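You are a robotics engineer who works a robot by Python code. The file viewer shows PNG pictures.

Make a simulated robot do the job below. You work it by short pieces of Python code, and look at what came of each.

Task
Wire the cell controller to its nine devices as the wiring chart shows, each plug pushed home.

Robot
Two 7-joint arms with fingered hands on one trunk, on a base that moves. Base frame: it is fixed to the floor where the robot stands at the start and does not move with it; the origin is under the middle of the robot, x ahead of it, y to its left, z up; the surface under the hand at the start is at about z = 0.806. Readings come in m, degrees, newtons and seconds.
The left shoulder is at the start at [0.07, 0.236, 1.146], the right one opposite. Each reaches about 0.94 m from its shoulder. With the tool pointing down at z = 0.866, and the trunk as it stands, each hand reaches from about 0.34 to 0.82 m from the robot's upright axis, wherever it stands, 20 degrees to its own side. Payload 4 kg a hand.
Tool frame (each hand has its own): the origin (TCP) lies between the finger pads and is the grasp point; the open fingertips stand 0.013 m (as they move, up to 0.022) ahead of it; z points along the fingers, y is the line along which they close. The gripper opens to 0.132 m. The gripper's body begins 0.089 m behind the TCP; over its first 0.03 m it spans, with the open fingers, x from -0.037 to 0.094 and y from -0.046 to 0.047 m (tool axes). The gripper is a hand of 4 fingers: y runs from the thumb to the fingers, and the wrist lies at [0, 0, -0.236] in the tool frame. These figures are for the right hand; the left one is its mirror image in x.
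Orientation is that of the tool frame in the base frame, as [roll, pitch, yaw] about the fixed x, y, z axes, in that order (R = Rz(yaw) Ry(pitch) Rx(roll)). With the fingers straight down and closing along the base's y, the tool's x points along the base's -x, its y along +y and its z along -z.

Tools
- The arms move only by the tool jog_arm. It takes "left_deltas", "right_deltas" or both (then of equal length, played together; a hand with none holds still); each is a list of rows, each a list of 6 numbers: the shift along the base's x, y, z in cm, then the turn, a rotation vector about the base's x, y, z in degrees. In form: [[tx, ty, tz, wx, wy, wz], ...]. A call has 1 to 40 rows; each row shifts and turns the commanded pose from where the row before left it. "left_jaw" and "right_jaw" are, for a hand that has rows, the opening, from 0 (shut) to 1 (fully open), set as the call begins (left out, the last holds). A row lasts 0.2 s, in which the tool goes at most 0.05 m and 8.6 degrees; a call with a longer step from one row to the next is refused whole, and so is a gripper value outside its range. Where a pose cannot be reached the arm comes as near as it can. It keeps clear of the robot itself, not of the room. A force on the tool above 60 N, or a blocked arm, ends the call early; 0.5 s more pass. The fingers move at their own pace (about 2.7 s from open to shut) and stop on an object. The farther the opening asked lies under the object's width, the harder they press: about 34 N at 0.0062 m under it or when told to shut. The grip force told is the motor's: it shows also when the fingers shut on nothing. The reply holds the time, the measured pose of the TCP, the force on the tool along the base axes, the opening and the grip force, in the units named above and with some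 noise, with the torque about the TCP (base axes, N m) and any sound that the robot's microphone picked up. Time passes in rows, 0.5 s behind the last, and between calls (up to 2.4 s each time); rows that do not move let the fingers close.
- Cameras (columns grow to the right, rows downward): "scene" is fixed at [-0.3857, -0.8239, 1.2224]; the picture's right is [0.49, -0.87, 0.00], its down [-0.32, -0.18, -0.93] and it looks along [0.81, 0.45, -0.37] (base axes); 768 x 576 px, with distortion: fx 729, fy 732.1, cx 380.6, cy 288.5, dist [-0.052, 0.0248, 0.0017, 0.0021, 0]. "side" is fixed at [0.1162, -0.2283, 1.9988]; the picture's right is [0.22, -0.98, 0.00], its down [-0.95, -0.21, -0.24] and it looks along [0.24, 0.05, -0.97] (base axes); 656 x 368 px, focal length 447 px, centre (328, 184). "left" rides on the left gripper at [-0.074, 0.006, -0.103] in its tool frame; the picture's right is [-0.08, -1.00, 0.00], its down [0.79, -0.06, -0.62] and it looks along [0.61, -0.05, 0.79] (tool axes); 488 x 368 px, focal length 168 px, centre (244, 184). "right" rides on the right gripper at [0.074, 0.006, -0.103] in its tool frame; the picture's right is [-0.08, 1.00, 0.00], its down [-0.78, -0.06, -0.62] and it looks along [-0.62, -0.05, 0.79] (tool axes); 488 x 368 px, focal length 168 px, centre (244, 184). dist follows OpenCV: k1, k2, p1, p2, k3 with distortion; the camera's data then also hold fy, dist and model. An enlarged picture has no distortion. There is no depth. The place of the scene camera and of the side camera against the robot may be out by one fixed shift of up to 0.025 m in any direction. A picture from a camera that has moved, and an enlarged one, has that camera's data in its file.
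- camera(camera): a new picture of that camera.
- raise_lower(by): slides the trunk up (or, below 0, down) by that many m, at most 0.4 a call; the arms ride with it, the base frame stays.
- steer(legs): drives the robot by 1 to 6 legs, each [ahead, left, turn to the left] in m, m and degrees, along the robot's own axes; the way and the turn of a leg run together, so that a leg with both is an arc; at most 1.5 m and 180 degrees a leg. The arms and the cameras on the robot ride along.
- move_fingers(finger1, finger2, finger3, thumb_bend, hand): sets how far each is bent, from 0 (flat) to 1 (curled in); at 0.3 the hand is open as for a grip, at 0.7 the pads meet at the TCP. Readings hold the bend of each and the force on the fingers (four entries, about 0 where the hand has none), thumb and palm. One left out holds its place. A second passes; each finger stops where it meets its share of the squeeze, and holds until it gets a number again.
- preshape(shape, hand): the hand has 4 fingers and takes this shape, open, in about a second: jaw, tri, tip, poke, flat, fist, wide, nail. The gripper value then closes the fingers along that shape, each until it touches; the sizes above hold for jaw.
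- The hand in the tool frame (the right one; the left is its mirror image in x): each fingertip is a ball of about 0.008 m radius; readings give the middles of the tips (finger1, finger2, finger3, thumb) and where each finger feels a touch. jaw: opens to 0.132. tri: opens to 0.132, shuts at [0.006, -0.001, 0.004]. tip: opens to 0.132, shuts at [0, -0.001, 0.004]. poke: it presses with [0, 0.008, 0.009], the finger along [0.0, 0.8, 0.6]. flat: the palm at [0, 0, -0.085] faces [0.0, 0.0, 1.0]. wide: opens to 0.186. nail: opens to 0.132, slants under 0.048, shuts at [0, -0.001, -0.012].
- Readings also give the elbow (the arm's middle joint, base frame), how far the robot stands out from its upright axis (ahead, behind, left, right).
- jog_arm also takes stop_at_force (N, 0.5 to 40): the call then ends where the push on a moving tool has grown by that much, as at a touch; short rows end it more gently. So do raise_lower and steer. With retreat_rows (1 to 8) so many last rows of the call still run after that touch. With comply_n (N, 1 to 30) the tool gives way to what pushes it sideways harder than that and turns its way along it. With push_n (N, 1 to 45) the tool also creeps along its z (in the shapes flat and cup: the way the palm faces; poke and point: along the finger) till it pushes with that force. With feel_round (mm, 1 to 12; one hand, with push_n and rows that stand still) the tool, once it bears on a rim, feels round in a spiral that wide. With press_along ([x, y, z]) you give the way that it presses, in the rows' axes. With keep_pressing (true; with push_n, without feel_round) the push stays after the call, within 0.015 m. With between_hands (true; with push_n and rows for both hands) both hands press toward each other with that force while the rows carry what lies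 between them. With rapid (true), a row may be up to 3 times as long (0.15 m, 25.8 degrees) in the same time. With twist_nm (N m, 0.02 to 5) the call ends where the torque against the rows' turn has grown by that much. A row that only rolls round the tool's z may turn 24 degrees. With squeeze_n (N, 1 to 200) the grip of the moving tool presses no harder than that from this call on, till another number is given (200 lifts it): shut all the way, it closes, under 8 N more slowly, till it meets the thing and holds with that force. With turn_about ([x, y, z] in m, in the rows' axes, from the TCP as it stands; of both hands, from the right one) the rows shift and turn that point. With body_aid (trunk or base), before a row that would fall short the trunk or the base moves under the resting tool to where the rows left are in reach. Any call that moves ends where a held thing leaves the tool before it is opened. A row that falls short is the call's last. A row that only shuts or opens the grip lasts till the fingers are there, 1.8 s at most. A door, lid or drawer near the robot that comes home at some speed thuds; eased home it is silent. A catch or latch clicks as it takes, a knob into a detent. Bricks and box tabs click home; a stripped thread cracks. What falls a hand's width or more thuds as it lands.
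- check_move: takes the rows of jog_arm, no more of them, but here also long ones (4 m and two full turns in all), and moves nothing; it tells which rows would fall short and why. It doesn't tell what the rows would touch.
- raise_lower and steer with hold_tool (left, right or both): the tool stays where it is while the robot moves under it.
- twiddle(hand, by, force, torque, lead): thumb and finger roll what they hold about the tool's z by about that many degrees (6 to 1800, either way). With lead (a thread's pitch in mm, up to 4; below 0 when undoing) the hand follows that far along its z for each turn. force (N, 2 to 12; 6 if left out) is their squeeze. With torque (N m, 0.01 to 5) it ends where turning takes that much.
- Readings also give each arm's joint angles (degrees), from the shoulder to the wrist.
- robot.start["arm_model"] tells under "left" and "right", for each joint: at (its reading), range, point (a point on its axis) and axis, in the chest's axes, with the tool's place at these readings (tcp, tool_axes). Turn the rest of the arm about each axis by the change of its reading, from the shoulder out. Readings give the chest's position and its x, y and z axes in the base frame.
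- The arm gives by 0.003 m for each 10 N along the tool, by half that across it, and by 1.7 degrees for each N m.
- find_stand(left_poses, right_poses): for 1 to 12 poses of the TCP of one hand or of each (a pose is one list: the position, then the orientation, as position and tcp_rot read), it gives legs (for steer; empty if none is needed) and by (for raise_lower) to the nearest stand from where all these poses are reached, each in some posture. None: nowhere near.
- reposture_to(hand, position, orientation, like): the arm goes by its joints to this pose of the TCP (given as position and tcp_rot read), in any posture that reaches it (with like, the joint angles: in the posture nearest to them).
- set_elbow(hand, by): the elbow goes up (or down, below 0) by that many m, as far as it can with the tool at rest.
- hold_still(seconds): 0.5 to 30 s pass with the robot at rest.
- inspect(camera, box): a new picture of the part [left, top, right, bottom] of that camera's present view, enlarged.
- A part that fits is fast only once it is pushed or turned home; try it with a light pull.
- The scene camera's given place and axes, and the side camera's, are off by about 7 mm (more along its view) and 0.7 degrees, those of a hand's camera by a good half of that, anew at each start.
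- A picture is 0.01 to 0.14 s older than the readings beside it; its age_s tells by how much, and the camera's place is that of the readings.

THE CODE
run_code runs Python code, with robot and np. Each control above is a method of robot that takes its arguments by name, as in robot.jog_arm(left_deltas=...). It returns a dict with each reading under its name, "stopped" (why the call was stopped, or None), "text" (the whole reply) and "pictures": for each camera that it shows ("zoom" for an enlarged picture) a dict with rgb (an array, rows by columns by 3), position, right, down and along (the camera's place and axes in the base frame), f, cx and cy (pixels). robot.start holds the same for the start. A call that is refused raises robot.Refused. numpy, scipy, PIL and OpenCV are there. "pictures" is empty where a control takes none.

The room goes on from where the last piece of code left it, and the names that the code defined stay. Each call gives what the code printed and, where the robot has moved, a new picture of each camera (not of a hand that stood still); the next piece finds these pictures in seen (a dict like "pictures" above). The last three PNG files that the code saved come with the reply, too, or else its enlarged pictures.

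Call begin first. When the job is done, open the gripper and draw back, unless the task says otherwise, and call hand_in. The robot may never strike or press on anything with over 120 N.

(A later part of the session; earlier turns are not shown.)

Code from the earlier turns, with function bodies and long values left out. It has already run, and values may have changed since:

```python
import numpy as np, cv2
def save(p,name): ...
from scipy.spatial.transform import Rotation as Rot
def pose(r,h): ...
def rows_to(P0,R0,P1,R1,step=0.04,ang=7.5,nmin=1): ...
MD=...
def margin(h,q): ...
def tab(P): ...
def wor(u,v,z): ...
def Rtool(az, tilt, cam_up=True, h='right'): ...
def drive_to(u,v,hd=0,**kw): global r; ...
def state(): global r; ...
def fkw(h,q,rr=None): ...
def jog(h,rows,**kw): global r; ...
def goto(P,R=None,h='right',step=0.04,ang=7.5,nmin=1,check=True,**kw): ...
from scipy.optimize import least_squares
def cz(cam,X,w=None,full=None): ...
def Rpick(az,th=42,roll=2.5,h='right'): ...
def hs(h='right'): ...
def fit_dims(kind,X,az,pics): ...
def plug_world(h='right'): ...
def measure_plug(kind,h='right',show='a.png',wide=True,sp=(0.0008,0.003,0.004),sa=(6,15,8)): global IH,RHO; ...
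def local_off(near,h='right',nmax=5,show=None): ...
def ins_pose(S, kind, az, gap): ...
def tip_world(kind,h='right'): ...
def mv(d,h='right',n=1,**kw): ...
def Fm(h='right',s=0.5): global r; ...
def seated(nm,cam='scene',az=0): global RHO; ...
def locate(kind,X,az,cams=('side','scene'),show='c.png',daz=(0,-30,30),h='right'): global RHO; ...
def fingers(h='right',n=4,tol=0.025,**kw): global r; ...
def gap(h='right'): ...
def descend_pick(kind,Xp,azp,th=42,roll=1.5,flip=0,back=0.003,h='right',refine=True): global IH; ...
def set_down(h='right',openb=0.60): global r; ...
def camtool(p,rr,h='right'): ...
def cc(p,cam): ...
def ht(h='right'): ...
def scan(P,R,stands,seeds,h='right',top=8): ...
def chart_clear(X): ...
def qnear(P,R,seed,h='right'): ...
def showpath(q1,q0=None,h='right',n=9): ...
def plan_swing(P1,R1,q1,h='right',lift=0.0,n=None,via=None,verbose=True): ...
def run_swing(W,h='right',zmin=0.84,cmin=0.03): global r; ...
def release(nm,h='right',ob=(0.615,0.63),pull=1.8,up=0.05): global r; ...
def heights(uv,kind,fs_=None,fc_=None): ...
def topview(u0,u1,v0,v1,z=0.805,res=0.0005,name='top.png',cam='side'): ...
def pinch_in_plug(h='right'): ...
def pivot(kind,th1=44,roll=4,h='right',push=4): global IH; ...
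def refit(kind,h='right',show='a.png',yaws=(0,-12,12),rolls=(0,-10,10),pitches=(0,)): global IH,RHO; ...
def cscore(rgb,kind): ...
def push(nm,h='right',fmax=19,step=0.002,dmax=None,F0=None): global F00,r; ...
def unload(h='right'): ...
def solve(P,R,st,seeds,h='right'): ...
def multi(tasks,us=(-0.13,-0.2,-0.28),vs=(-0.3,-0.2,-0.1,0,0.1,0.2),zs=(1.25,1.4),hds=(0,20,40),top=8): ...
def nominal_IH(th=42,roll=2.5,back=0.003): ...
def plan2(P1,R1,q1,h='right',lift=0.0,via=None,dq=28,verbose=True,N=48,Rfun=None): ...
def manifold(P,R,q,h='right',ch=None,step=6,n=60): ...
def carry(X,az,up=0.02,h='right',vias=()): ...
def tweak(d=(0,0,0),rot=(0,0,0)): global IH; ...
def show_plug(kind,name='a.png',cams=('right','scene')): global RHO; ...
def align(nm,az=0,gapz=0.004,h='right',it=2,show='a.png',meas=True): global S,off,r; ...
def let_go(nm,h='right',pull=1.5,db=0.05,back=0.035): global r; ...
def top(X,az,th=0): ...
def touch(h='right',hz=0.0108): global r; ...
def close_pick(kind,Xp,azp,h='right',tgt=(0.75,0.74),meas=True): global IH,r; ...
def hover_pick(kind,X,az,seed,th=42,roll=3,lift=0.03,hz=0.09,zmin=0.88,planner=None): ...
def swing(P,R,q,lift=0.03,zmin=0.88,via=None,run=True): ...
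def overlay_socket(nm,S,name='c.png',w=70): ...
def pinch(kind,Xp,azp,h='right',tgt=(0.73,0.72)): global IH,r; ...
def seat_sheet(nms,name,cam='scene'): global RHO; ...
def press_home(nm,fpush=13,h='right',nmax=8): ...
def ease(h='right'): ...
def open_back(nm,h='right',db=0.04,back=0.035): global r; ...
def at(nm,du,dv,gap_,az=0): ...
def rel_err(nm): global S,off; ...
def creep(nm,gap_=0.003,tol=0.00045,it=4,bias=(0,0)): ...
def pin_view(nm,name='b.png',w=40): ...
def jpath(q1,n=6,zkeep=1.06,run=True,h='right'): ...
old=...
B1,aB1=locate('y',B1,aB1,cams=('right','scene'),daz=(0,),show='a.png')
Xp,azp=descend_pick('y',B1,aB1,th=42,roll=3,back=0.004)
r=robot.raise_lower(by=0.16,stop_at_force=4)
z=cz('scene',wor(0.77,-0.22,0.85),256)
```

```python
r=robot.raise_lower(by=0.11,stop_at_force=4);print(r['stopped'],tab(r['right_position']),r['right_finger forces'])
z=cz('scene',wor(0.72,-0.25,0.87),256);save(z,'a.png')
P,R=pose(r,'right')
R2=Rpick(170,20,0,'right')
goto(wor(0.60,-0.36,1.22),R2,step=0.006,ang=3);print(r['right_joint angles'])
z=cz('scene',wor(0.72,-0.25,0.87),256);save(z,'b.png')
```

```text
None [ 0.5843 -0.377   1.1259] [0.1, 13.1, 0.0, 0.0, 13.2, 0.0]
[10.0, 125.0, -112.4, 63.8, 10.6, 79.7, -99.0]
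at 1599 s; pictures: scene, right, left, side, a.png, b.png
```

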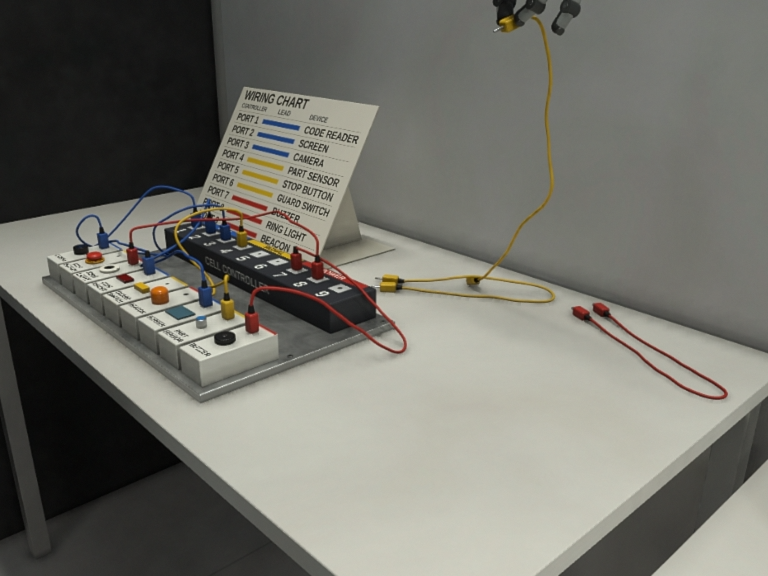

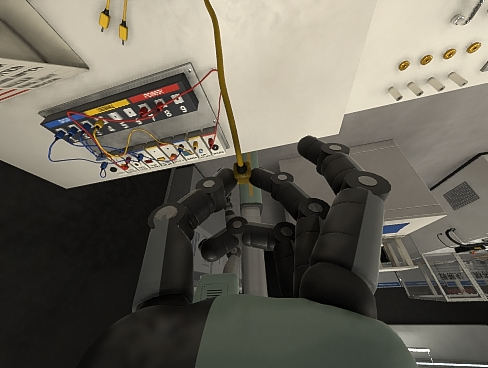

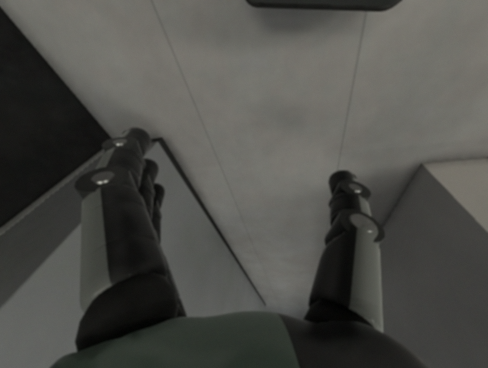

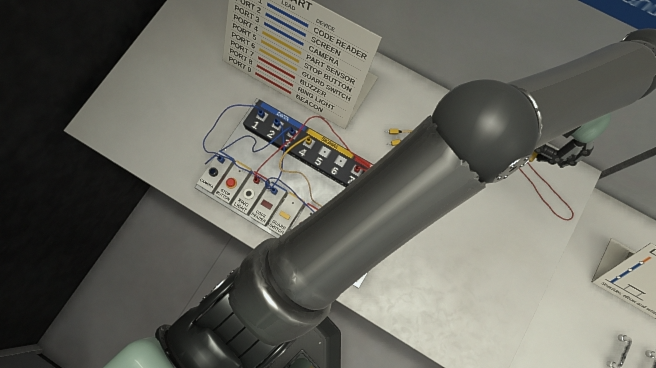

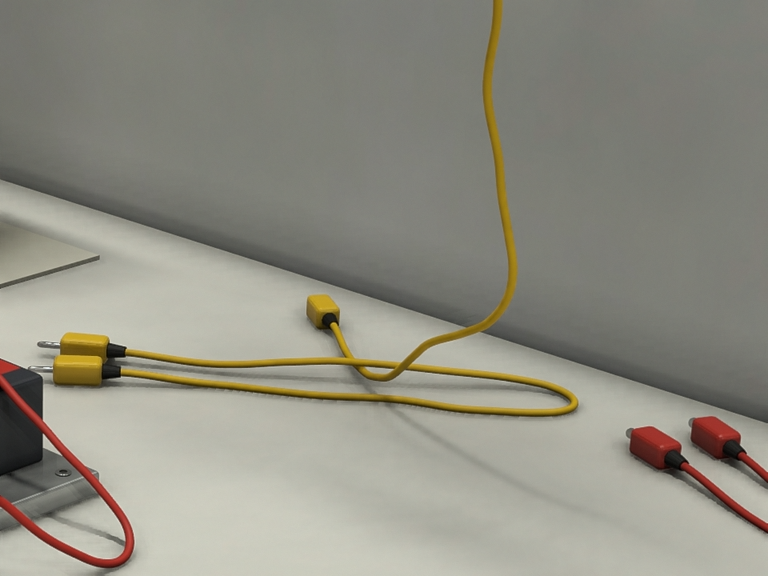

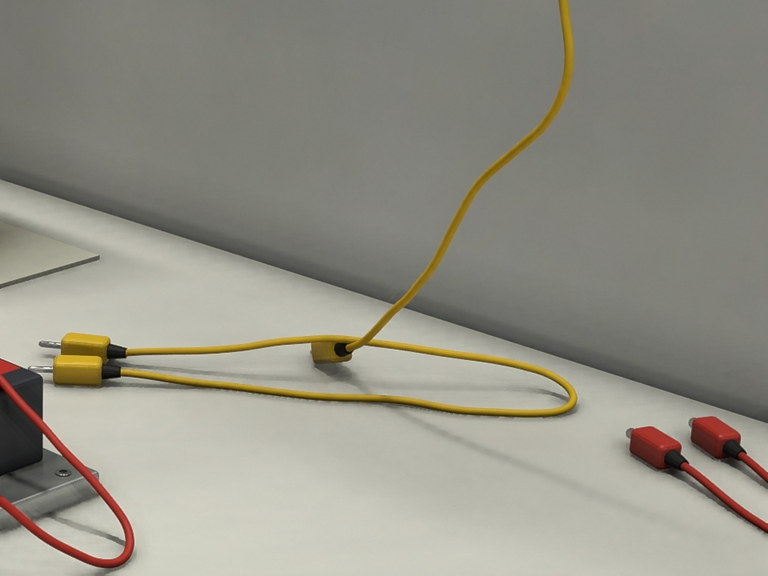

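```python
R2=Rpick(150,5,-10,'right')
goto(wor(0.63,-0.34,1.31),R2,step=0.005,ang=2.5);print(r['right_joint angles'])
r=robot.hold_still(seconds=1.5)
z=cz('scene',wor(0.72,-0.25,0.87),256);save(z,'b.png')
```

```text
[19.6, 142.2, -106.8, 72.9, 4.3, 70.5, -84.8]
at 1606 s; pictures: scene, right, side, b.png
```

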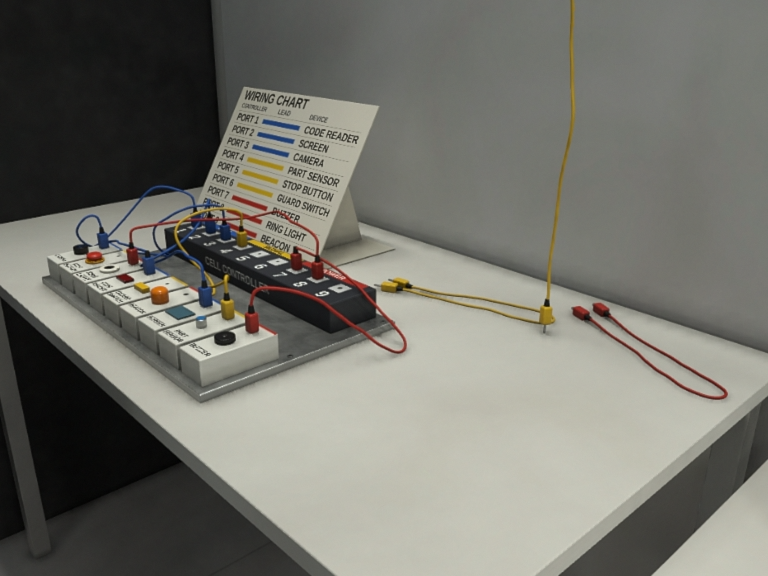

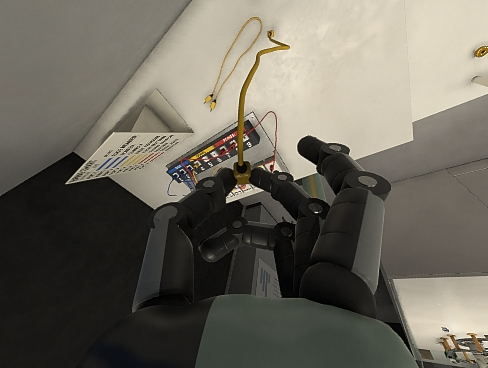

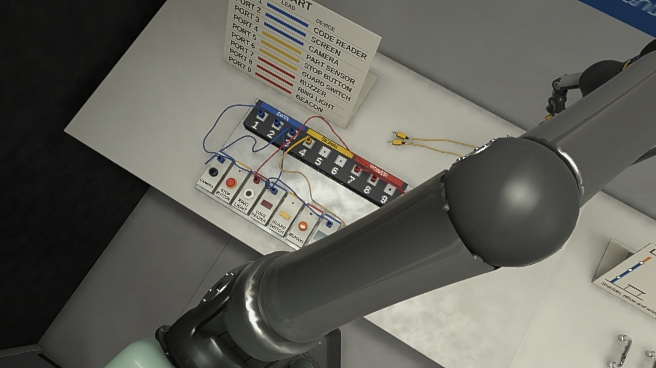

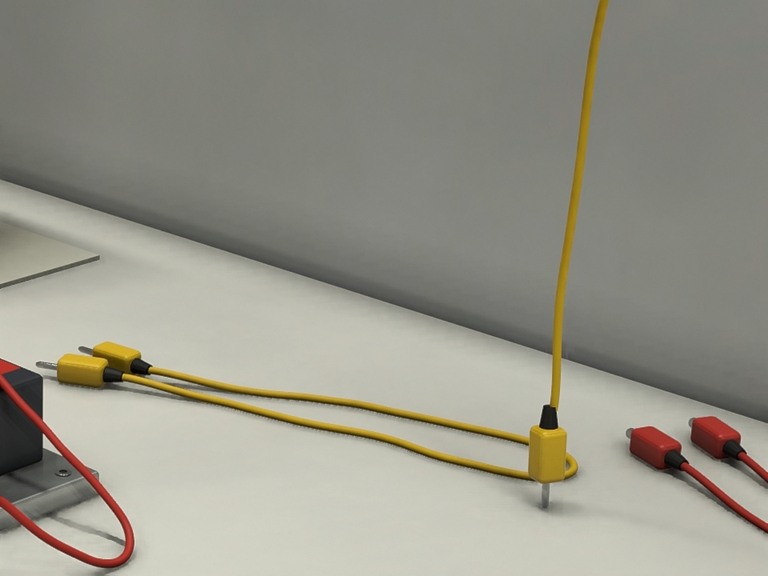

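```python
R2=Rpick(120,10,-15,'right')
goto(wor(0.52,-0.44,1.315),Rpick(135,5,-25,'right'),step=0.008,ang=2.5);print(r['right_joint angles'])
r=robot.hold_still(seconds=1.5)
goto(wor(0.48,-0.42,1.12),Rpick(100,0,-25,'right'),step=0.01,ang=3);print(r['right_joint angles'],r['right_finger forces'])
```

```text
[28.7, 147.2, -144.8, 75.8, 63.7, 57.2, -48.7]
[23.9, 138.0, -146.7, 110.4, 39.8, 9.2, -51.8] [0.0, 13.3, 0.1, 0.1, 13.1, 0.0]
at 1617 s; pictures: scene, right, side
```

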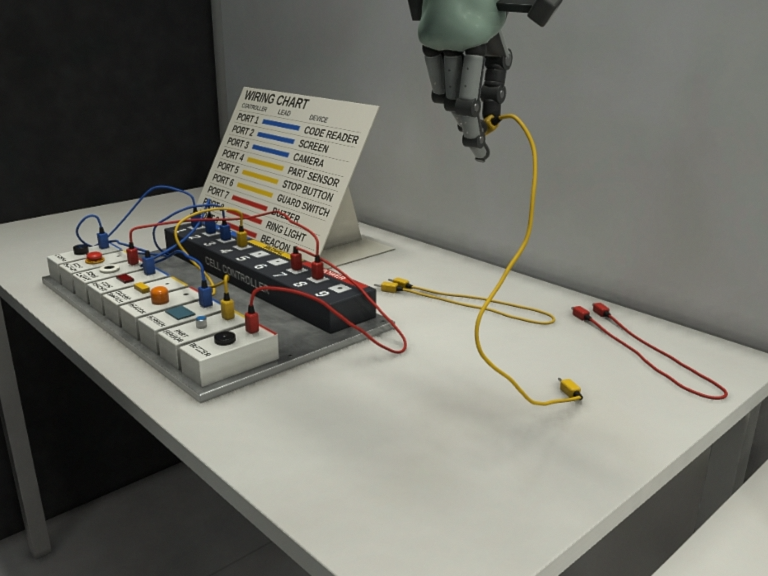

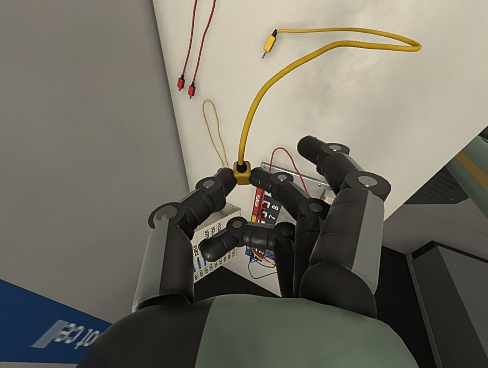

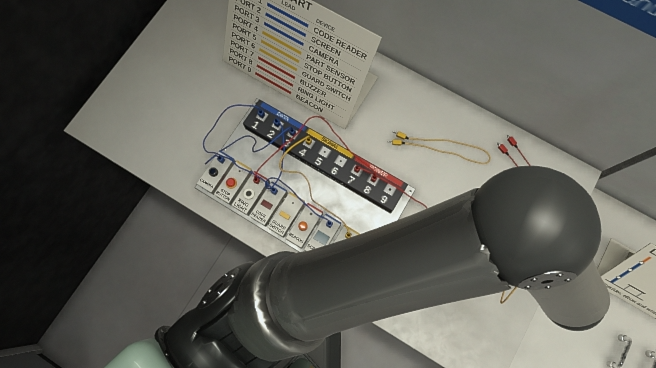

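```python
drive_to(-0.17,-0.10,25,hold_tool='right');print(tab(r['right_position']),r['right_joint angles'],r['right_finger forces'])
P1=wor(0.48,-0.42,1.14)
for Rt,sd_ in [(Rtool(0,60),[10,20,30,105,-45,-38,120]),(Rtool(30,55),[-10,40,20,105,-55,-20,120]),(Rtool(-20,60),[10,20,0,105,0,-50,110])]:
    try:
        q1=qnear(P1,Rt,sd_);print(q1.round(),margin('right',q1))
        W=swing(P1,Rt,q1,lift=0.0,zmin=0.98,run=False);print([w[2].round().astype(int).tolist() for w in W])
    except Exception as e: print(e)
```

```text
base [-0.1679 -0.0973  0.    ] 24.599999999999998 None
[ 0.4799 -0.4223  1.1227] [-21.2, 140.2, -36.3, 116.6, -0.6, 0.8, -38.0] [0.0, 13.2, 0.0, 0.0, 13.1, 0.0]
[-10.  13.  56. 128. -63. -51. 146.] 15.827735786174742
roll 278 rest 147 zmin 1.064 chart 0.312 margin 5
plan2 10 step 28 end 147 zmin 1.064 chart 0.312 True
plan_swing 7 step 116 end 0 zmin 1.009 chart 0.291 False
[[-13, 132, -35, 118, -10, -4, -14], [-4, 125, -37, 120, -17, -10, 9], [5, 120, -41, 122, -20, -16, 34], [11, 118, -46, 124, -19, -21, 60], [14, 117, -51, 126, -15, -25, 86], [15, 117, -54, 127, -9, -30, 111], [14, 117, -57, 128, -1, -34, 136], [11, 117, -59, 129, 8, -38, 160], [39, 110, -84, 130, 14, -41, 167], [48, 110, -91, 130, 14, -41, 167]]
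[-29.  42.  57. 113. -67. -11. 150.] 17.089135083382004
roll 254 rest 137 zmin 1.067 chart 0.308 margin 5
plan2 9 step 27 end 137 zmin 1.067 chart 0.308 True
plan_swing 7 step 116 end 0 zmin 1.064 chart 0.304 False
[[-12, 131, -37, 117, -7, -1, -13], [-1, 125, -42, 118, -10, -2, 12], [7, 122, -48, 118, -9, -3, 39], [11, 120, -53, 118, -6, -3, 62], [14, 120, -57, 118, -1, -3, 86], [14, 120, -61, 118, 5, -2, 111], [13, 120, -64, 118, 12, -1, 136], [11, 120, -66, 117, 20, -1, 162], [34, 116, -80, 117, 12, 2, 167]]
[-12.  12.  23. 132.  33. -67.  85.] 12.440814883520176
roll 294 rest 165 zmin 1.065 chart 0.311 margin 5
plan2 14 step 27 end 165 zmin 1.065 chart 0.311 False
plan_swing 5 step 89 end 0 zmin 1.002 chart 0.311 False
no swing
at 1626 s; pictures: scene, left, side
```

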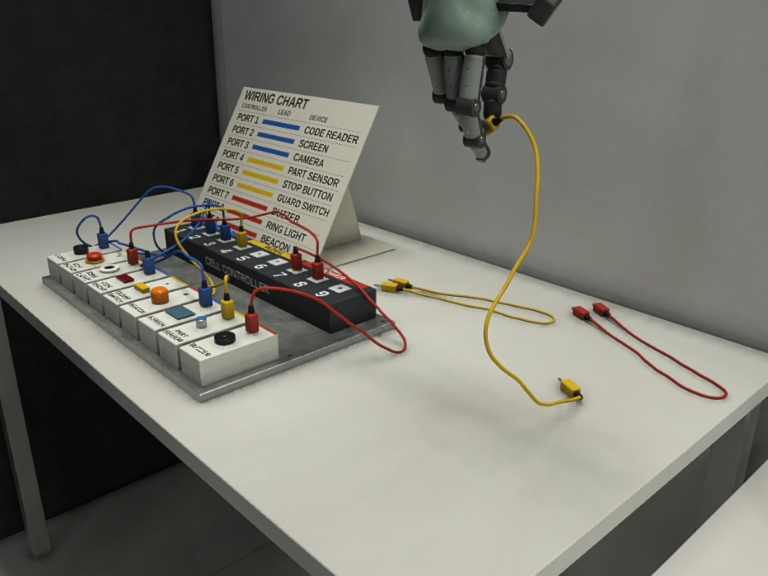

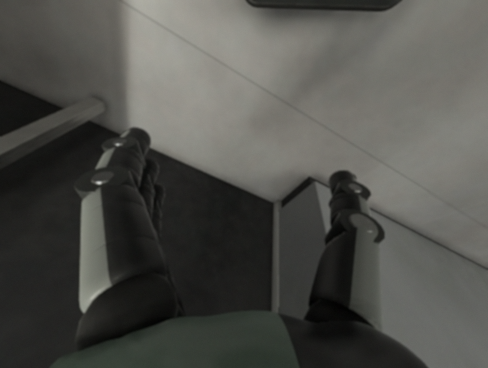

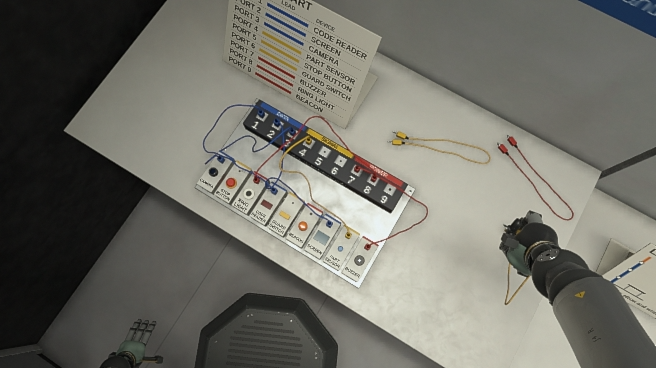

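```python
def arcR(a,b):
    w=np.cross(a,b);s=np.linalg.norm(w)
    return Rot.from_rotvec(w/s*np.arctan2(s,a@b)).as_matrix()
P,R=pose(r,'right');R2=arcR(R[:,2],Rtool(0,55)[:,2])@R
goto(wor(0.54,-0.42,1.12),R2,step=0.01,ang=4);print(r['right_joint angles'],tab(r['right_elbow']))
r=robot.set_elbow(hand='right',by=-0.45);print(r['stopped'],r['right_joint angles'],tab(r['right_elbow']),r['right_finger forces'])
```

```text
[-21.5, 122.1, -35.7, 119.2, 14.6, -37.8, -59.0] [ 0.2025 -0.5221  1.5677]
Traceback (most recent call last):
  File "code255", line 6, in <module>
    r=robot.set_elbow(hand='right',by=-0.45);print(r['stopped'],r['right_joint angles'],tab(r['right_elbow']),r['right_finger forces'])
Refused: -0.45 is not a number from -0.4 to 0.4
at 1629 s; pictures: scene, right, side
```

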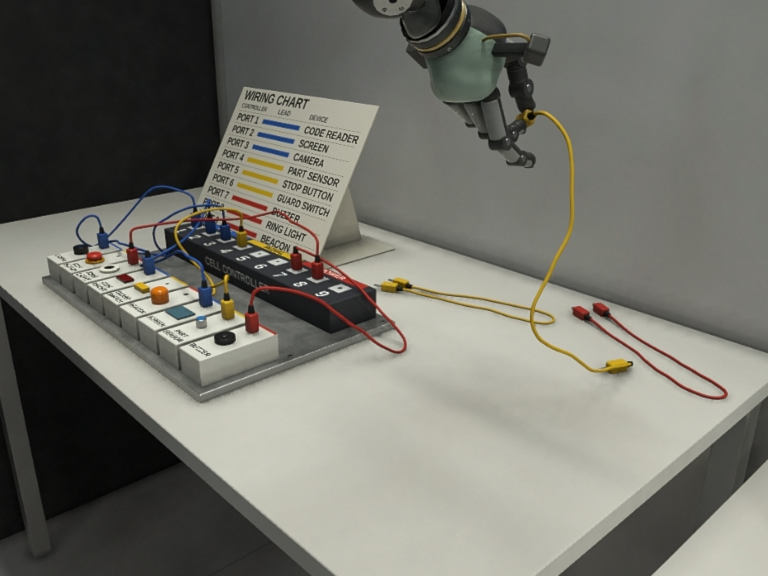

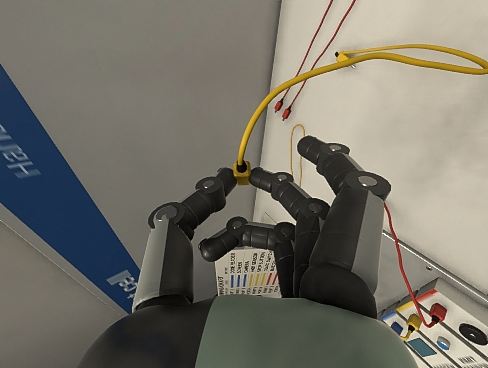

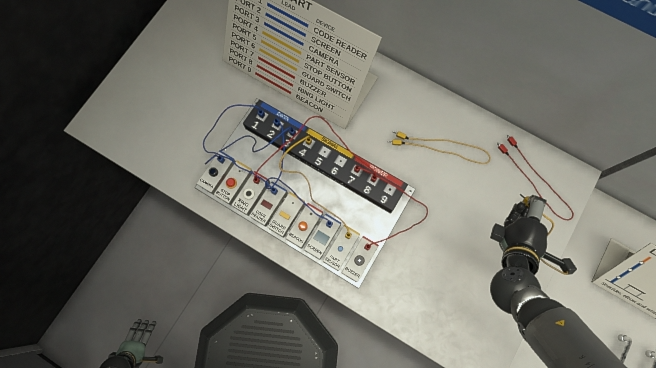

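```python
def roll(deg,step=8):
    P,R=pose(r,'right');n=int(np.ceil(abs(deg)/step));w=R[:,2]*deg/n
    jog('right',[[0,0,0,float(w[0]),float(w[1]),float(w[2])]]*n);print('rolled',r['stopped'],r['right_joint angles'],r['right_finger forces'])
roll(90)
r=robot.set_elbow(hand='right',by=-0.38);print(r['stopped'],r['right_joint angles'],tab(r['right_elbow']),r['right_finger forces'])
```

```text
rolled None [-0.4, 110.5, -44.8, 119.7, 5.1, -37.1, 20.6] [0.0, 13.1, 0.0, 0.1, 13.1, 0.1]
None [132.5, 117.6, -141.0, 119.0, -26.3, -40.2, -8.5] [ 0.0457 -0.6084  1.3032] [0.0, 12.8, 0.1, 0.1, 12.8, 0.0]
at 1637 s; pictures: scene, right, side
```

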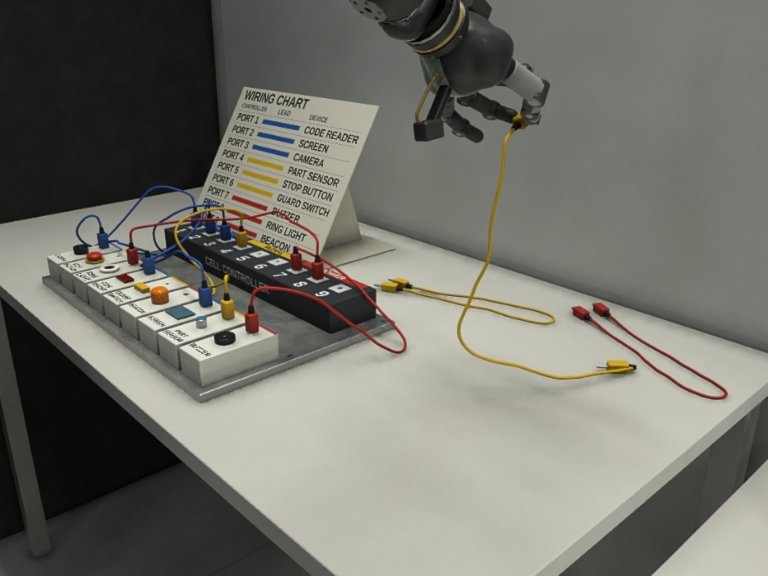

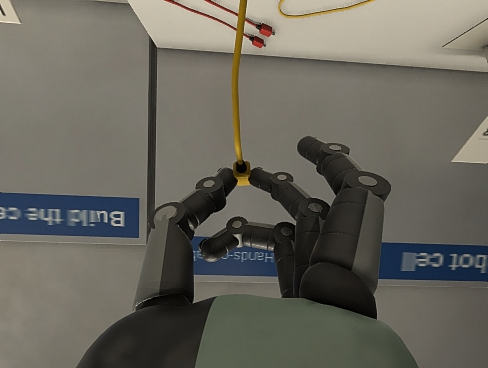

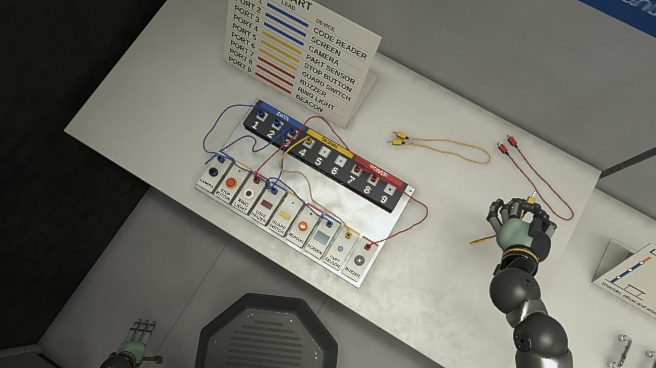

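```python
P,R=pose(r,'right')
for sd_ in ([-48,62,39,119,-26,-40,-8],[-20,30,40,119,-40,-55,-30]):
    q1=qnear(P,R,sd_);print(q1.round());showpath(q1)
    try:
        W=swing(P,R,q1,lift=0.0,zmin=0.98,run=False);print([w[2].round().astype(int).tolist() for w in W])
    except Exception as e: print(e)
```

```text
[-18.  36.  40. 117. -47. -48. -31.]
  [ 0.535 -0.422  1.12 ] zmin 1.091 chart 0.320 tool z [ 0.83 -0.   -0.56]
  [ 0.572 -0.44   1.209] zmin 1.152 chart 0.278 tool z [ 0.88 -0.07 -0.48]
  [ 0.605 -0.376  1.275] zmin 1.201 chart 0.236 tool z [ 0.92 -0.   -0.4 ]
  [ 0.619 -0.274  1.304] zmin 1.224 chart 0.213 tool z [ 0.92  0.14 -0.37]
  [ 0.612 -0.182  1.307] zmin 1.230 chart 0.212 tool z [ 0.89  0.28 -0.36]
  [ 0.601 -0.137  1.296] zmin 1.229 chart 0.218 tool z [ 0.86  0.37 -0.35]
  [ 0.599 -0.16   1.264] zmin 1.213 chart 0.222 tool z [ 0.85  0.36 -0.38]
  [ 0.592 -0.257  1.201] zmin 1.158 chart 0.241 tool z [ 0.86  0.24 -0.45]
  [ 0.539 -0.422  1.118] zmin 1.089 chart 0.316 tool z [ 0.82 -0.   -0.57]
roll 0 rest 83 zmin 1.089 chart 0.316 margin 21
plan2 6 step 28 end 83 zmin 1.089 chart 0.316 True
plan_swing 7 step 117 end 0 zmin 1.032 chart 0.236 False
[[105, 106, -126, 119, -16, -38, 2], [78, 103, -106, 119, -11, -37, 6], [52, 102, -84, 119, -7, -37, 10], [27, 104, -64, 119, -3, -37, 14], [-1, 110, -44, 119, 4, -37, 20], [-2, 110, -43, 119, 5, -37, 21]]
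[-16.  34.  41. 117. -49. -49. -33.]
  [ 0.535 -0.422  1.12 ] zmin 1.091 chart 0.320 tool z [ 0.83 -0.   -0.56]
  [ 0.574 -0.438  1.213] zmin 1.155 chart 0.276 tool z [ 0.88 -0.07 -0.47]
  [ 0.608 -0.371  1.281] zmin 1.206 chart 0.233 tool z [ 0.92  0.   -0.39]
  [ 0.62  -0.266  1.312] zmin 1.231 chart 0.211 tool z [ 0.92  0.14 -0.35]
  [ 0.612 -0.173  1.318] zmin 1.240 chart 0.211 tool z [ 0.9   0.29 -0.34]
  [ 0.601 -0.129  1.309] zmin 1.240 chart 0.218 tool z [ 0.86  0.37 -0.34]
  [ 0.601 -0.154  1.277] zmin 1.224 chart 0.220 tool z [ 0.86  0.36 -0.36]
  [ 0.595 -0.255  1.209] zmin 1.165 chart 0.238 tool z [ 0.87  0.24 -0.43]
  [ 0.539 -0.422  1.118] zmin 1.089 chart 0.316 tool z [ 0.82 -0.   -0.57]
roll 0 rest 85 zmin 1.089 chart 0.316 margin 21
plan2 6 step 28 end 85 zmin 1.089 chart 0.316 True
plan_swing 7 step 118 end 0 zmin 1.030 chart 0.233 False
[[105, 106, -126, 119, -16, -38, 1], [79, 103, -106, 119, -11, -37, 6], [53, 102, -84, 119, -7, -37, 10], [28, 104, -64, 119, -3, -37, 14], [0, 110, -45, 119, 4, -37, 20], [-1, 110, -44, 119, 5, -37, 21]]
at 1637 s; pictures: none, as the robot has not moved
```

```python
def ik_fix(P,R,q,fix,wo=0.05,wq=2e-5):
    free=[i for i in range(7) if i not in fix];rg=MD['right']['rg'];q=np.array(q,float)
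    for i,v in fix.items(): q[i]=v
    def f(x):
        qq=q.copy();qq[free]=x;p,Rq,_=fkw('right',qq)
        return np.r_[p-P,wo*Rot.from_matrix(Rq@R.T).as_rotvec(),wq*(x-q[free])]
    s=least_squares(f,np.clip(q[free],rg[free,0]+6,rg[free,1]-6),bounds=(rg[free,0]+5,rg[free,1]-5));qq=q.copy();qq[free]=s.x;return qq
P,R=pose(r,'right');q=np.array(r['right_joint angles']);Q=[]
for q1_,q2_ in [(115,104),(90,94),(55,90),(20,90),(-10,85),(-25,70),(-25,52),(-18,36)]:
    qs=q.copy();qs[2]=q[2]+(q[0]-q1_)*0.9
    q=ik_fix(P,R,qs,{0:q1_,1:q2_});Q.append(q)
    p,Rq,_=fkw('right',q);print(q.round(),(tab(p)-tab(P)).round(3),np.linalg.norm(Rot.from_matrix(Rq@R.T).as_rotvec(degrees=True)).round())
Wq=[];qp=np.array(r['right_joint angles'])
for q in Q:
    z_,c_,d_=jpath('right',q,qp,n=7);qp=q;Wq.append((*fkw('right',q)[:2],q,z_,c_));print(round(z_,3),round(c_,3),round(d_,3))
```

```text
[ 115.  104. -131.  119.  -29.  -44.    9.] [ 0.001  0.001 -0.   ] 5.0
[  90.   94. -107.  118.  -42.  -50.   28.] [ 0.001  0.001 -0.   ] 13.0
[ 55.  90. -71. 117. -51. -53.  37.] [ 0.001  0.002 -0.   ] 17.0
[ 20.  90. -36. 117. -51. -53.  37.] [ 0.001  0.002 -0.   ] 17.0
[-10.  85.  -0. 116. -57. -53.  35.] [ 0.001  0.002 -0.   ] 17.0
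[-25.  70.  26. 115. -57. -49.  15.] [0.001 0.001 0.   ] 13.0
[-25.  52.  36. 116. -49. -47. -11.] [0.001 0.    0.   ] 5.0
[-18.  36.  40. 117. -47. -48. -30.] [0. 0. 0.] 0.0
1.086 0.32 0.008
1.079 0.311 0.008
1.075 0.306 0.004
1.075 0.306 0.0
1.075 0.305 0.007
1.076 0.306 0.015
1.085 0.316 0.006
1.074 0.316 0.002
at 1637 s; pictures: none, as the robot has not moved
```

```python
run_swing(Wq,zmin=1.0);print(tab(r['right_position']))
P1=wor(0.52,-0.40,1.15);Rt=Rtool(10,65)
q1=qnear(P1,Rt,[-10,13,40,125,-50,-51,146]);print(q1.round(),margin('right',q1))
W=swing(P1,Rt,q1,lift=0.0,zmin=0.98,run=False);print([w[2].round().astype(int).tolist() for w in W])
```

```text
swing None 27.11321552298928 [81.9, 90.7, -97.8, 117.7, -50.5, -53.5, 36.6]
swing None 62.011907903576166 [81.9, 90.8, -97.7, 117.8, -50.6, -53.5, 36.7]
swing None 66.59692797949782 [53.8, 89.9, -67.0, 117.0, -56.1, -51.2, 39.7]
swung [-19.3, 36.7, 39.9, 117.7, -46.4, -47.7, -29.6] [0.0, 12.8, 0.0, 0.1, 12.7, 0.0]
[ 0.5376 -0.4219  1.1187]
[ -8.  18.  54. 120. -60. -39. 138.] 23.638201408057242
roll 183 rest 0 zmin 1.017 chart 0.288 margin 24
plan2 7 step 28 end 0 zmin 1.017 chart 0.288 True
plan_swing 7 step 25 end 0 zmin 1.017 chart 0.288 True
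[[-18, 33, 42, 118, -48, -46, -2], [-16, 30, 44, 118, -50, -45, 25], [-14, 27, 46, 119, -52, -44, 53], [-13, 24, 49, 120, -54, -42, 78], [-11, 21, 51, 120, -56, -41, 103], [-9, 19, 53, 120, -59, -40, 128], [-8, 18, 54, 120, -60, -39, 138]]
at 1656 s; pictures: scene, side
```

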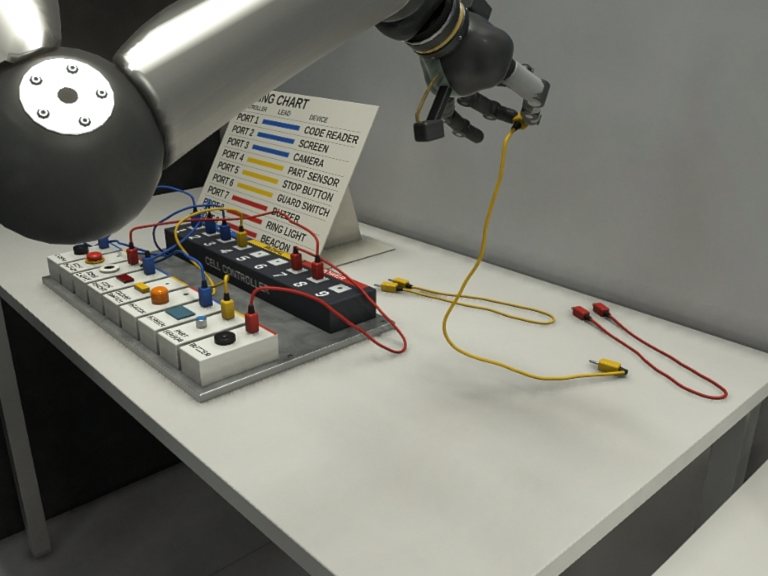

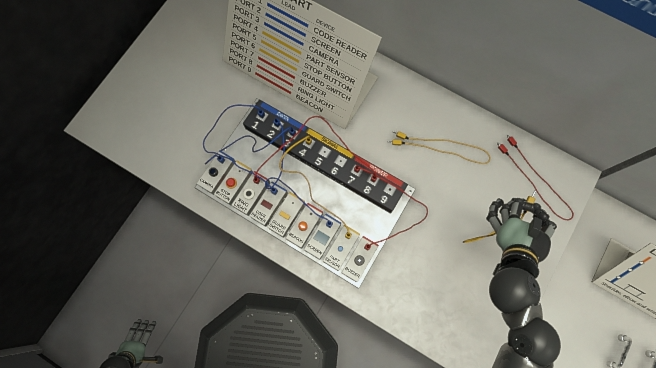

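```python
run_swing(W,zmin=0.98)
goto(wor(0.54,-0.46,1.33),Rtool(5,80),step=0.01,ang=3);print(r['right_joint angles'],r['right_finger forces'])
r=robot.hold_still(seconds=1.5)
```

```text
swing None 23.04977981397301 [-31.0, 36.9, 43.5, 122.6, -35.6, -32.4, 140.3]
swing None 23.66931294323743 [-30.5, 36.2, 44.0, 122.9, -36.1, -32.1, 151.3]
swung [-30.5, 36.2, 44.0, 122.9, -36.1, -32.1, 151.3] [0.0, 12.8, 0.1, 0.0, 12.8, 0.1]
[-27.9, 43.6, 62.4, 125.2, -43.1, -29.1, 162.9] [0.0, 12.8, 0.1, 0.1, 12.9, 0.1]
at 1672 s; pictures: scene, right, side
```

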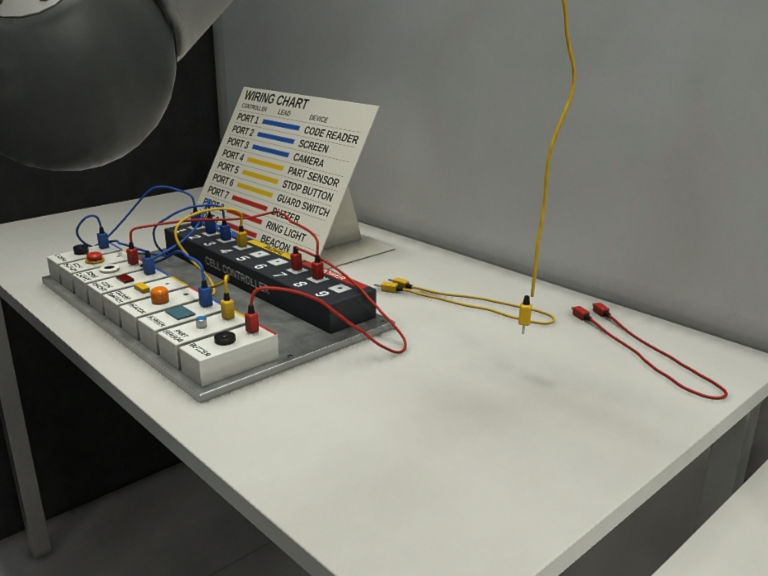

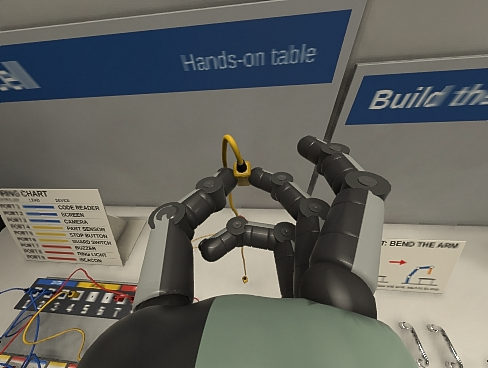

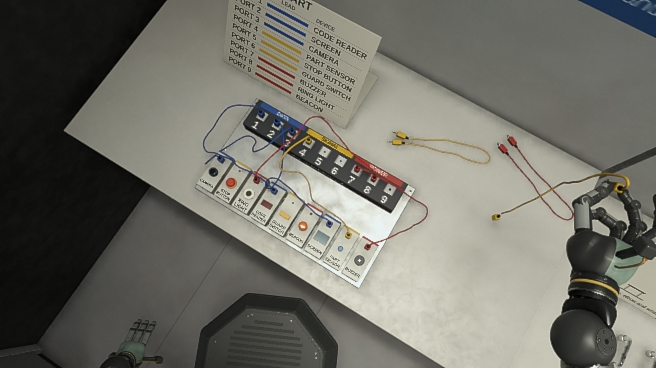

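```python
goto(wor(0.50,-0.36,1.48),Rtool(15,85),step=0.012,ang=3);print(r['right_joint angles'],r['right_finger forces'])
goto(wor(0.46,0.0,1.48),Rtool(45,85),step=0.015,ang=3);print(r['right_joint angles'],r['right_finger forces'])
r=robot.hold_still(seconds=1.0)
```

```text
Traceback (most recent call last):
  File "code261", line 1, in <module>
    goto(wor(0.50,-0.36,1.48),Rtool(15,85),step=0.012,ang=3);print(r['right_joint angles'],r['right_finger forces'])
    ~~~~^^^^^^^^^^^^^^^^^^^^^^^^^^^^^^^^^^^^^^^^^^^^^^^^^^^^
  File "code15", line 16, in goto
    if 'fall short' in t: raise RuntimeError(t)
                          ^^^^^^^^^^^^^^^^^^^^^
RuntimeError: right hand would fall short: row 10, 11, 12, 13, 15, 16 (row 10: joint 5, 7 at its end (1 is at the shoulder); short by 0.013 m and 1.0 degrees; another posture of the arm reaches the last pose; with body_aid the robot looks for a place from which the rows are in reach)
right fingertips at the last pose, as now bent (base frame): [[0.366, -0.55, 1.501], [0.364, -0.512, 1.478], [0.316, -0.474, 1.459], [0.365, -0.487, 1.479]]
at 1676 s; pictures: scene, side
```

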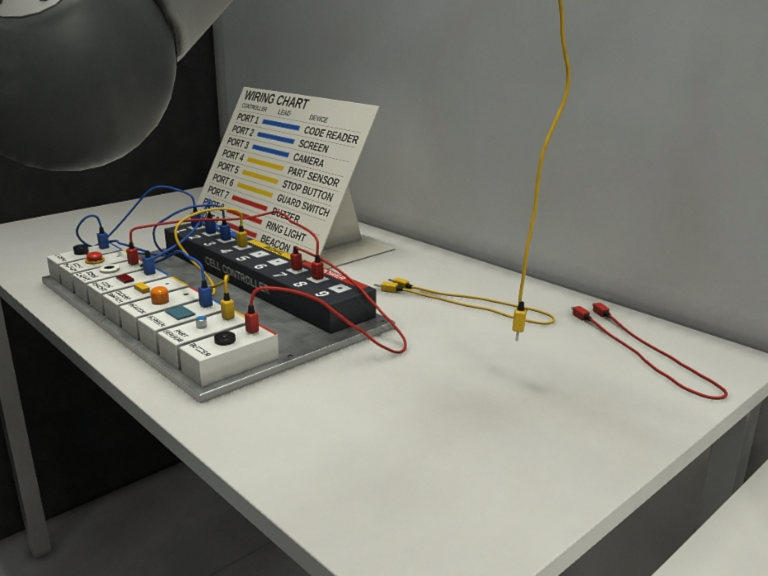

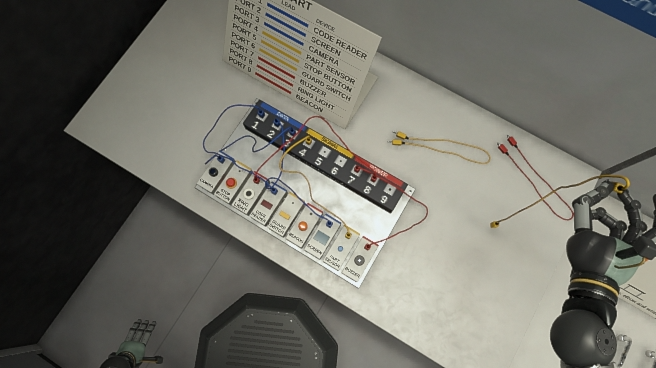

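```python
def Rr(az,tilt,rl): return Rtool(az,tilt)@Rot.from_rotvec([0,0,np.radians(rl)]).as_matrix()
def ok_move(P,R,step=0.012,ang=3):
    P0,R0=pose(r,'right');rows=rows_to(P0,R0,np.array(P),R,step,ang,1)
    t=robot.check_move(right_deltas=rows[:40])['text'];return 'fall short' not in t,t[:150]
state()
for P,R in [(wor(0.56,-0.36,1.48),Rr(5,95,-25)),(wor(0.52,-0.36,1.48),Rr(5,100,-25)),(wor(0.56,-0.36,1.48),Rr(10,90,-35))]:
    print(ok_move(P,R))
```

```text
(True, 'every row is in reach\nright fingertips at the last pose, as now bent (base frame): [[0.412, -0.554, 1.522], [0.419, -0.53, 1.485], [0.381, -0.499, 1.4')
(True, 'every row is in reach\nright fingertips at the last pose, as now bent (base frame): [[0.37, -0.54, 1.522], [0.38, -0.517, 1.485], [0.345, -0.487, 1.441')
(True, 'every row is in reach\nright fingertips at the last pose, as now bent (base frame): [[0.42, -0.547, 1.527], [0.421, -0.529, 1.486], [0.376, -0.507, 1.4')
at 1678 s; pictures: scene, side
```

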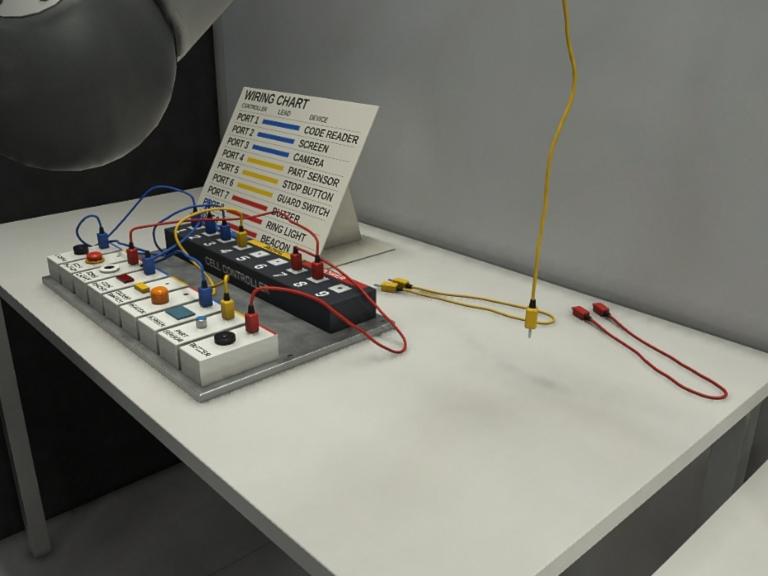

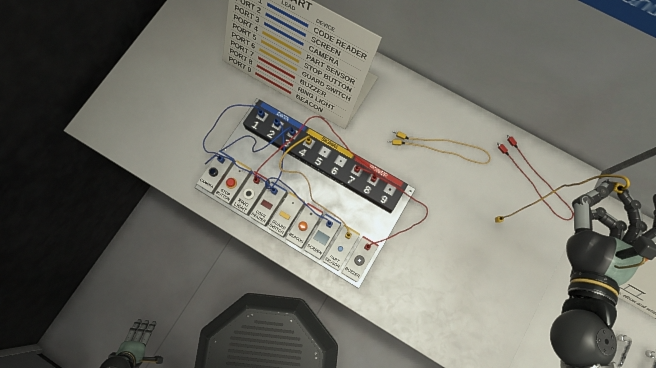

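```python
goto(wor(0.52,-0.36,1.49),Rr(5,98,-25),step=0.012,ang=3);print(r['right_joint angles'],r['right_finger forces'])
r=robot.hold_still(seconds=1.0)
drive_to(-0.30,0.33,25,stop_at_force=15);print(tab(r['right_position']),r['right_finger forces'])
```

```text
[-21.7, 55.5, 56.0, 137.9, -29.4, -44.1, 144.1] [0.0, 12.8, 0.0, 0.0, 12.9, 0.1]
base [-0.3066  0.3206  0.    ] 25.2 None
[0.3859 0.0601 1.4888] [0.1, 12.8, 0.1, 0.1, 13.0, 0.0]
at 1694 s; pictures: scene, right, left, side
```

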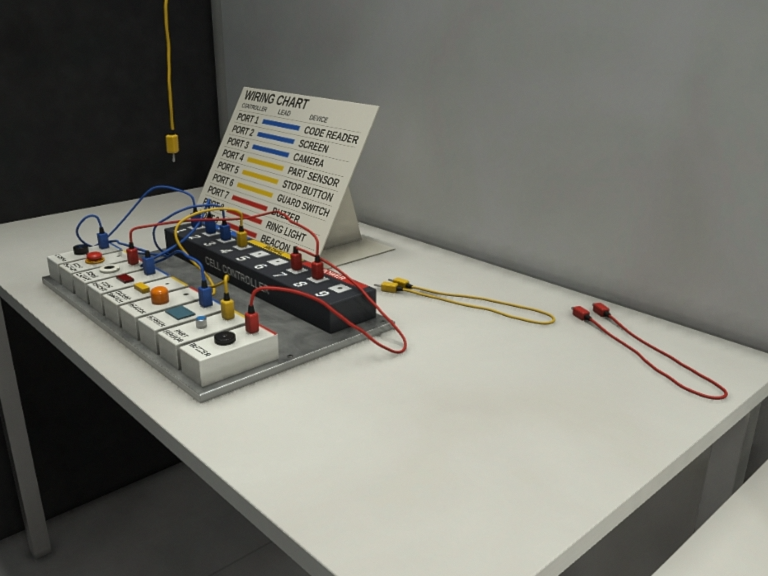

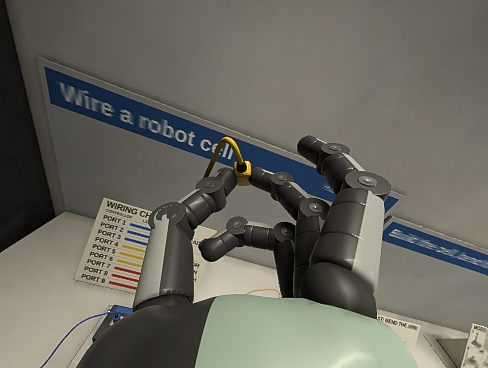

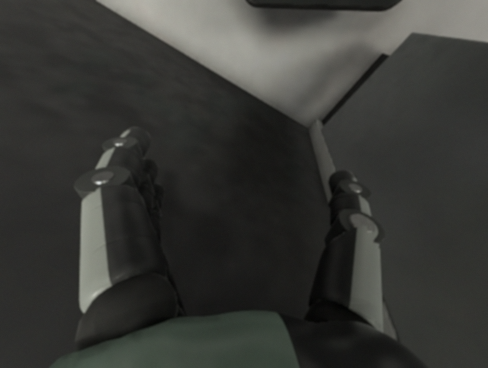

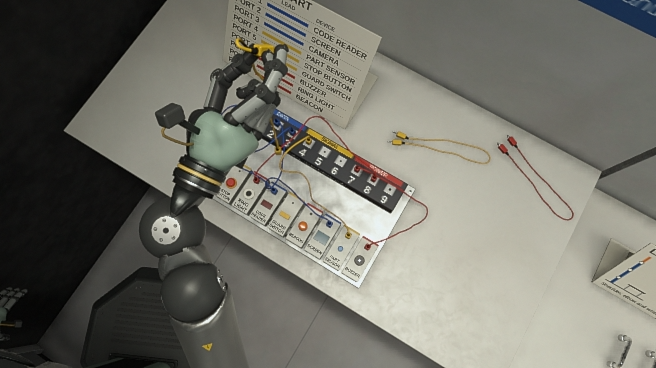

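```python
print(ok_move(wor(0.37,0.53,1.48),Rr(42,92,-25),step=0.015))
goto(wor(0.37,0.53,1.48),Rr(42,92,-25),step=0.015,ang=3);print(r['right_joint angles'])
r=robot.hold_still(seconds=1.0)
goto(wor(0.37,0.54,1.31),Rr(42,82,-20),step=0.01,ang=3);print(r['right_joint angles'],r['right_finger forces'])
r=robot.hold_still(seconds=2.0)
```

```text
(True, 'every row is in reach\nright fingertips at the last pose, as now bent (base frame): [[0.539, 0.355, 1.522], [0.528, 0.377, 1.485], [0.477, 0.379, 1.448')
[-66.7, 130.5, 72.7, 119.4, -5.4, -50.3, 172.3]
Traceback (most recent call last):
  File "code264", line 4, in <module>
    goto(wor(0.37,0.54,1.31),Rr(42,82,-20),step=0.01,ang=3);print(r['right_joint angles'],r['right_finger forces'])
    ~~~~^^^^^^^^^^^^^^^^^^^^^^^^^^^^^^^^^^^^^^^^^^^^^^^^^^^
  File "code15", line 16, in goto
    if 'fall short' in t: raise RuntimeError(t)
                          ^^^^^^^^^^^^^^^^^^^^^
RuntimeError: right hand would fall short: row 1, 12, 16 (row 1: joint 1, 7 at its end (1 is at the shoulder); short by 0.009 m and 1.0 degrees; another posture of the arm reaches the last pose; with body_aid the robot looks for a place from which the rows are in reach)
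right fingertips at the last pose, as now bent (base frame): [[0.55, 0.363, 1.351], [0.532, 0.386, 1.317], [0.474, 0.388, 1.291], [0.522, 0.407, 1.309]]
at 1703 s; pictures: scene, right, side
```

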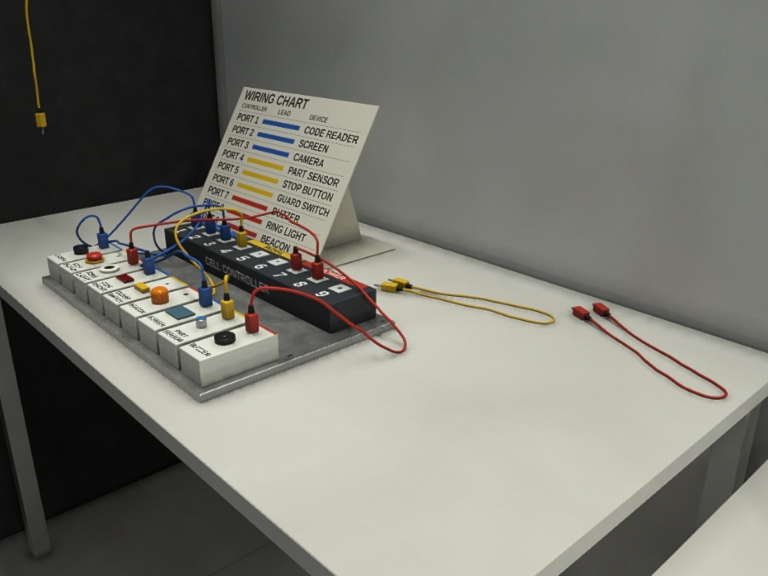

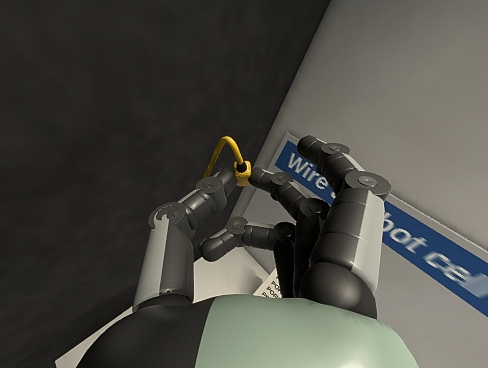

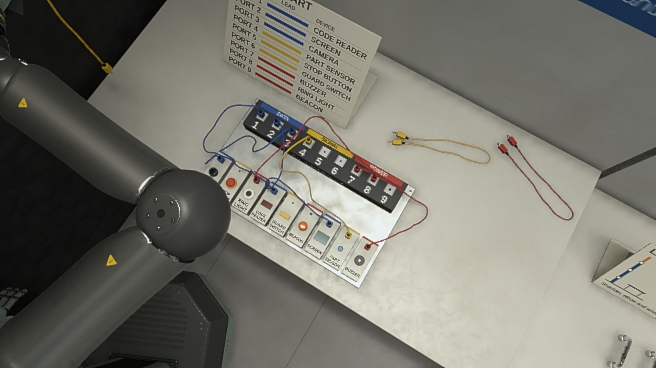

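```python
state();P,R=pose(r,'right');print(tab(r['right_elbow']))
q=np.array(r['right_joint angles']);Q=[]
for q2_ in (115,100,88,75,60,45,32):
    q=ik_fix(P,R,q,{1:q2_});Q.append(q)
    p,Rq,_=fkw('right',q);print(q.round(),(tab(p)-tab(P)).round(3),np.linalg.norm(Rot.from_matrix(Rq@R.T).as_rotvec(degrees=True)).round())
```

```text
[0.1752 0.0115 1.5098]
[-61. 115.  66. 118.  -0. -10. 166.] [-0.018 -0.049  0.002] 23.0
[-61. 100.  67. 128.  -0.  -7. 161.] [-0.051 -0.119 -0.004] 23.0
[ 95.  88. -90. 133.  -0.  -6. 156.] [-0.07  -0.152 -0.012] 22.0
[ 95.  75. -90. 123.  -0.  -8. 157.] [-0.036 -0.09  -0.006] 24.0
[ 96.  60. -90. 115.  -1. -19. 157.] [-0.004 -0.014 -0.001] 19.0
[ 122.   45. -125.  119.   13.  -53.  167.] [ 0.  0. -0.] 5.0
[ 129.   32. -142.  118.   32.  -66.  167.] [-0.     0.001 -0.001] 12.0
at 1704 s; pictures: scene, side
```

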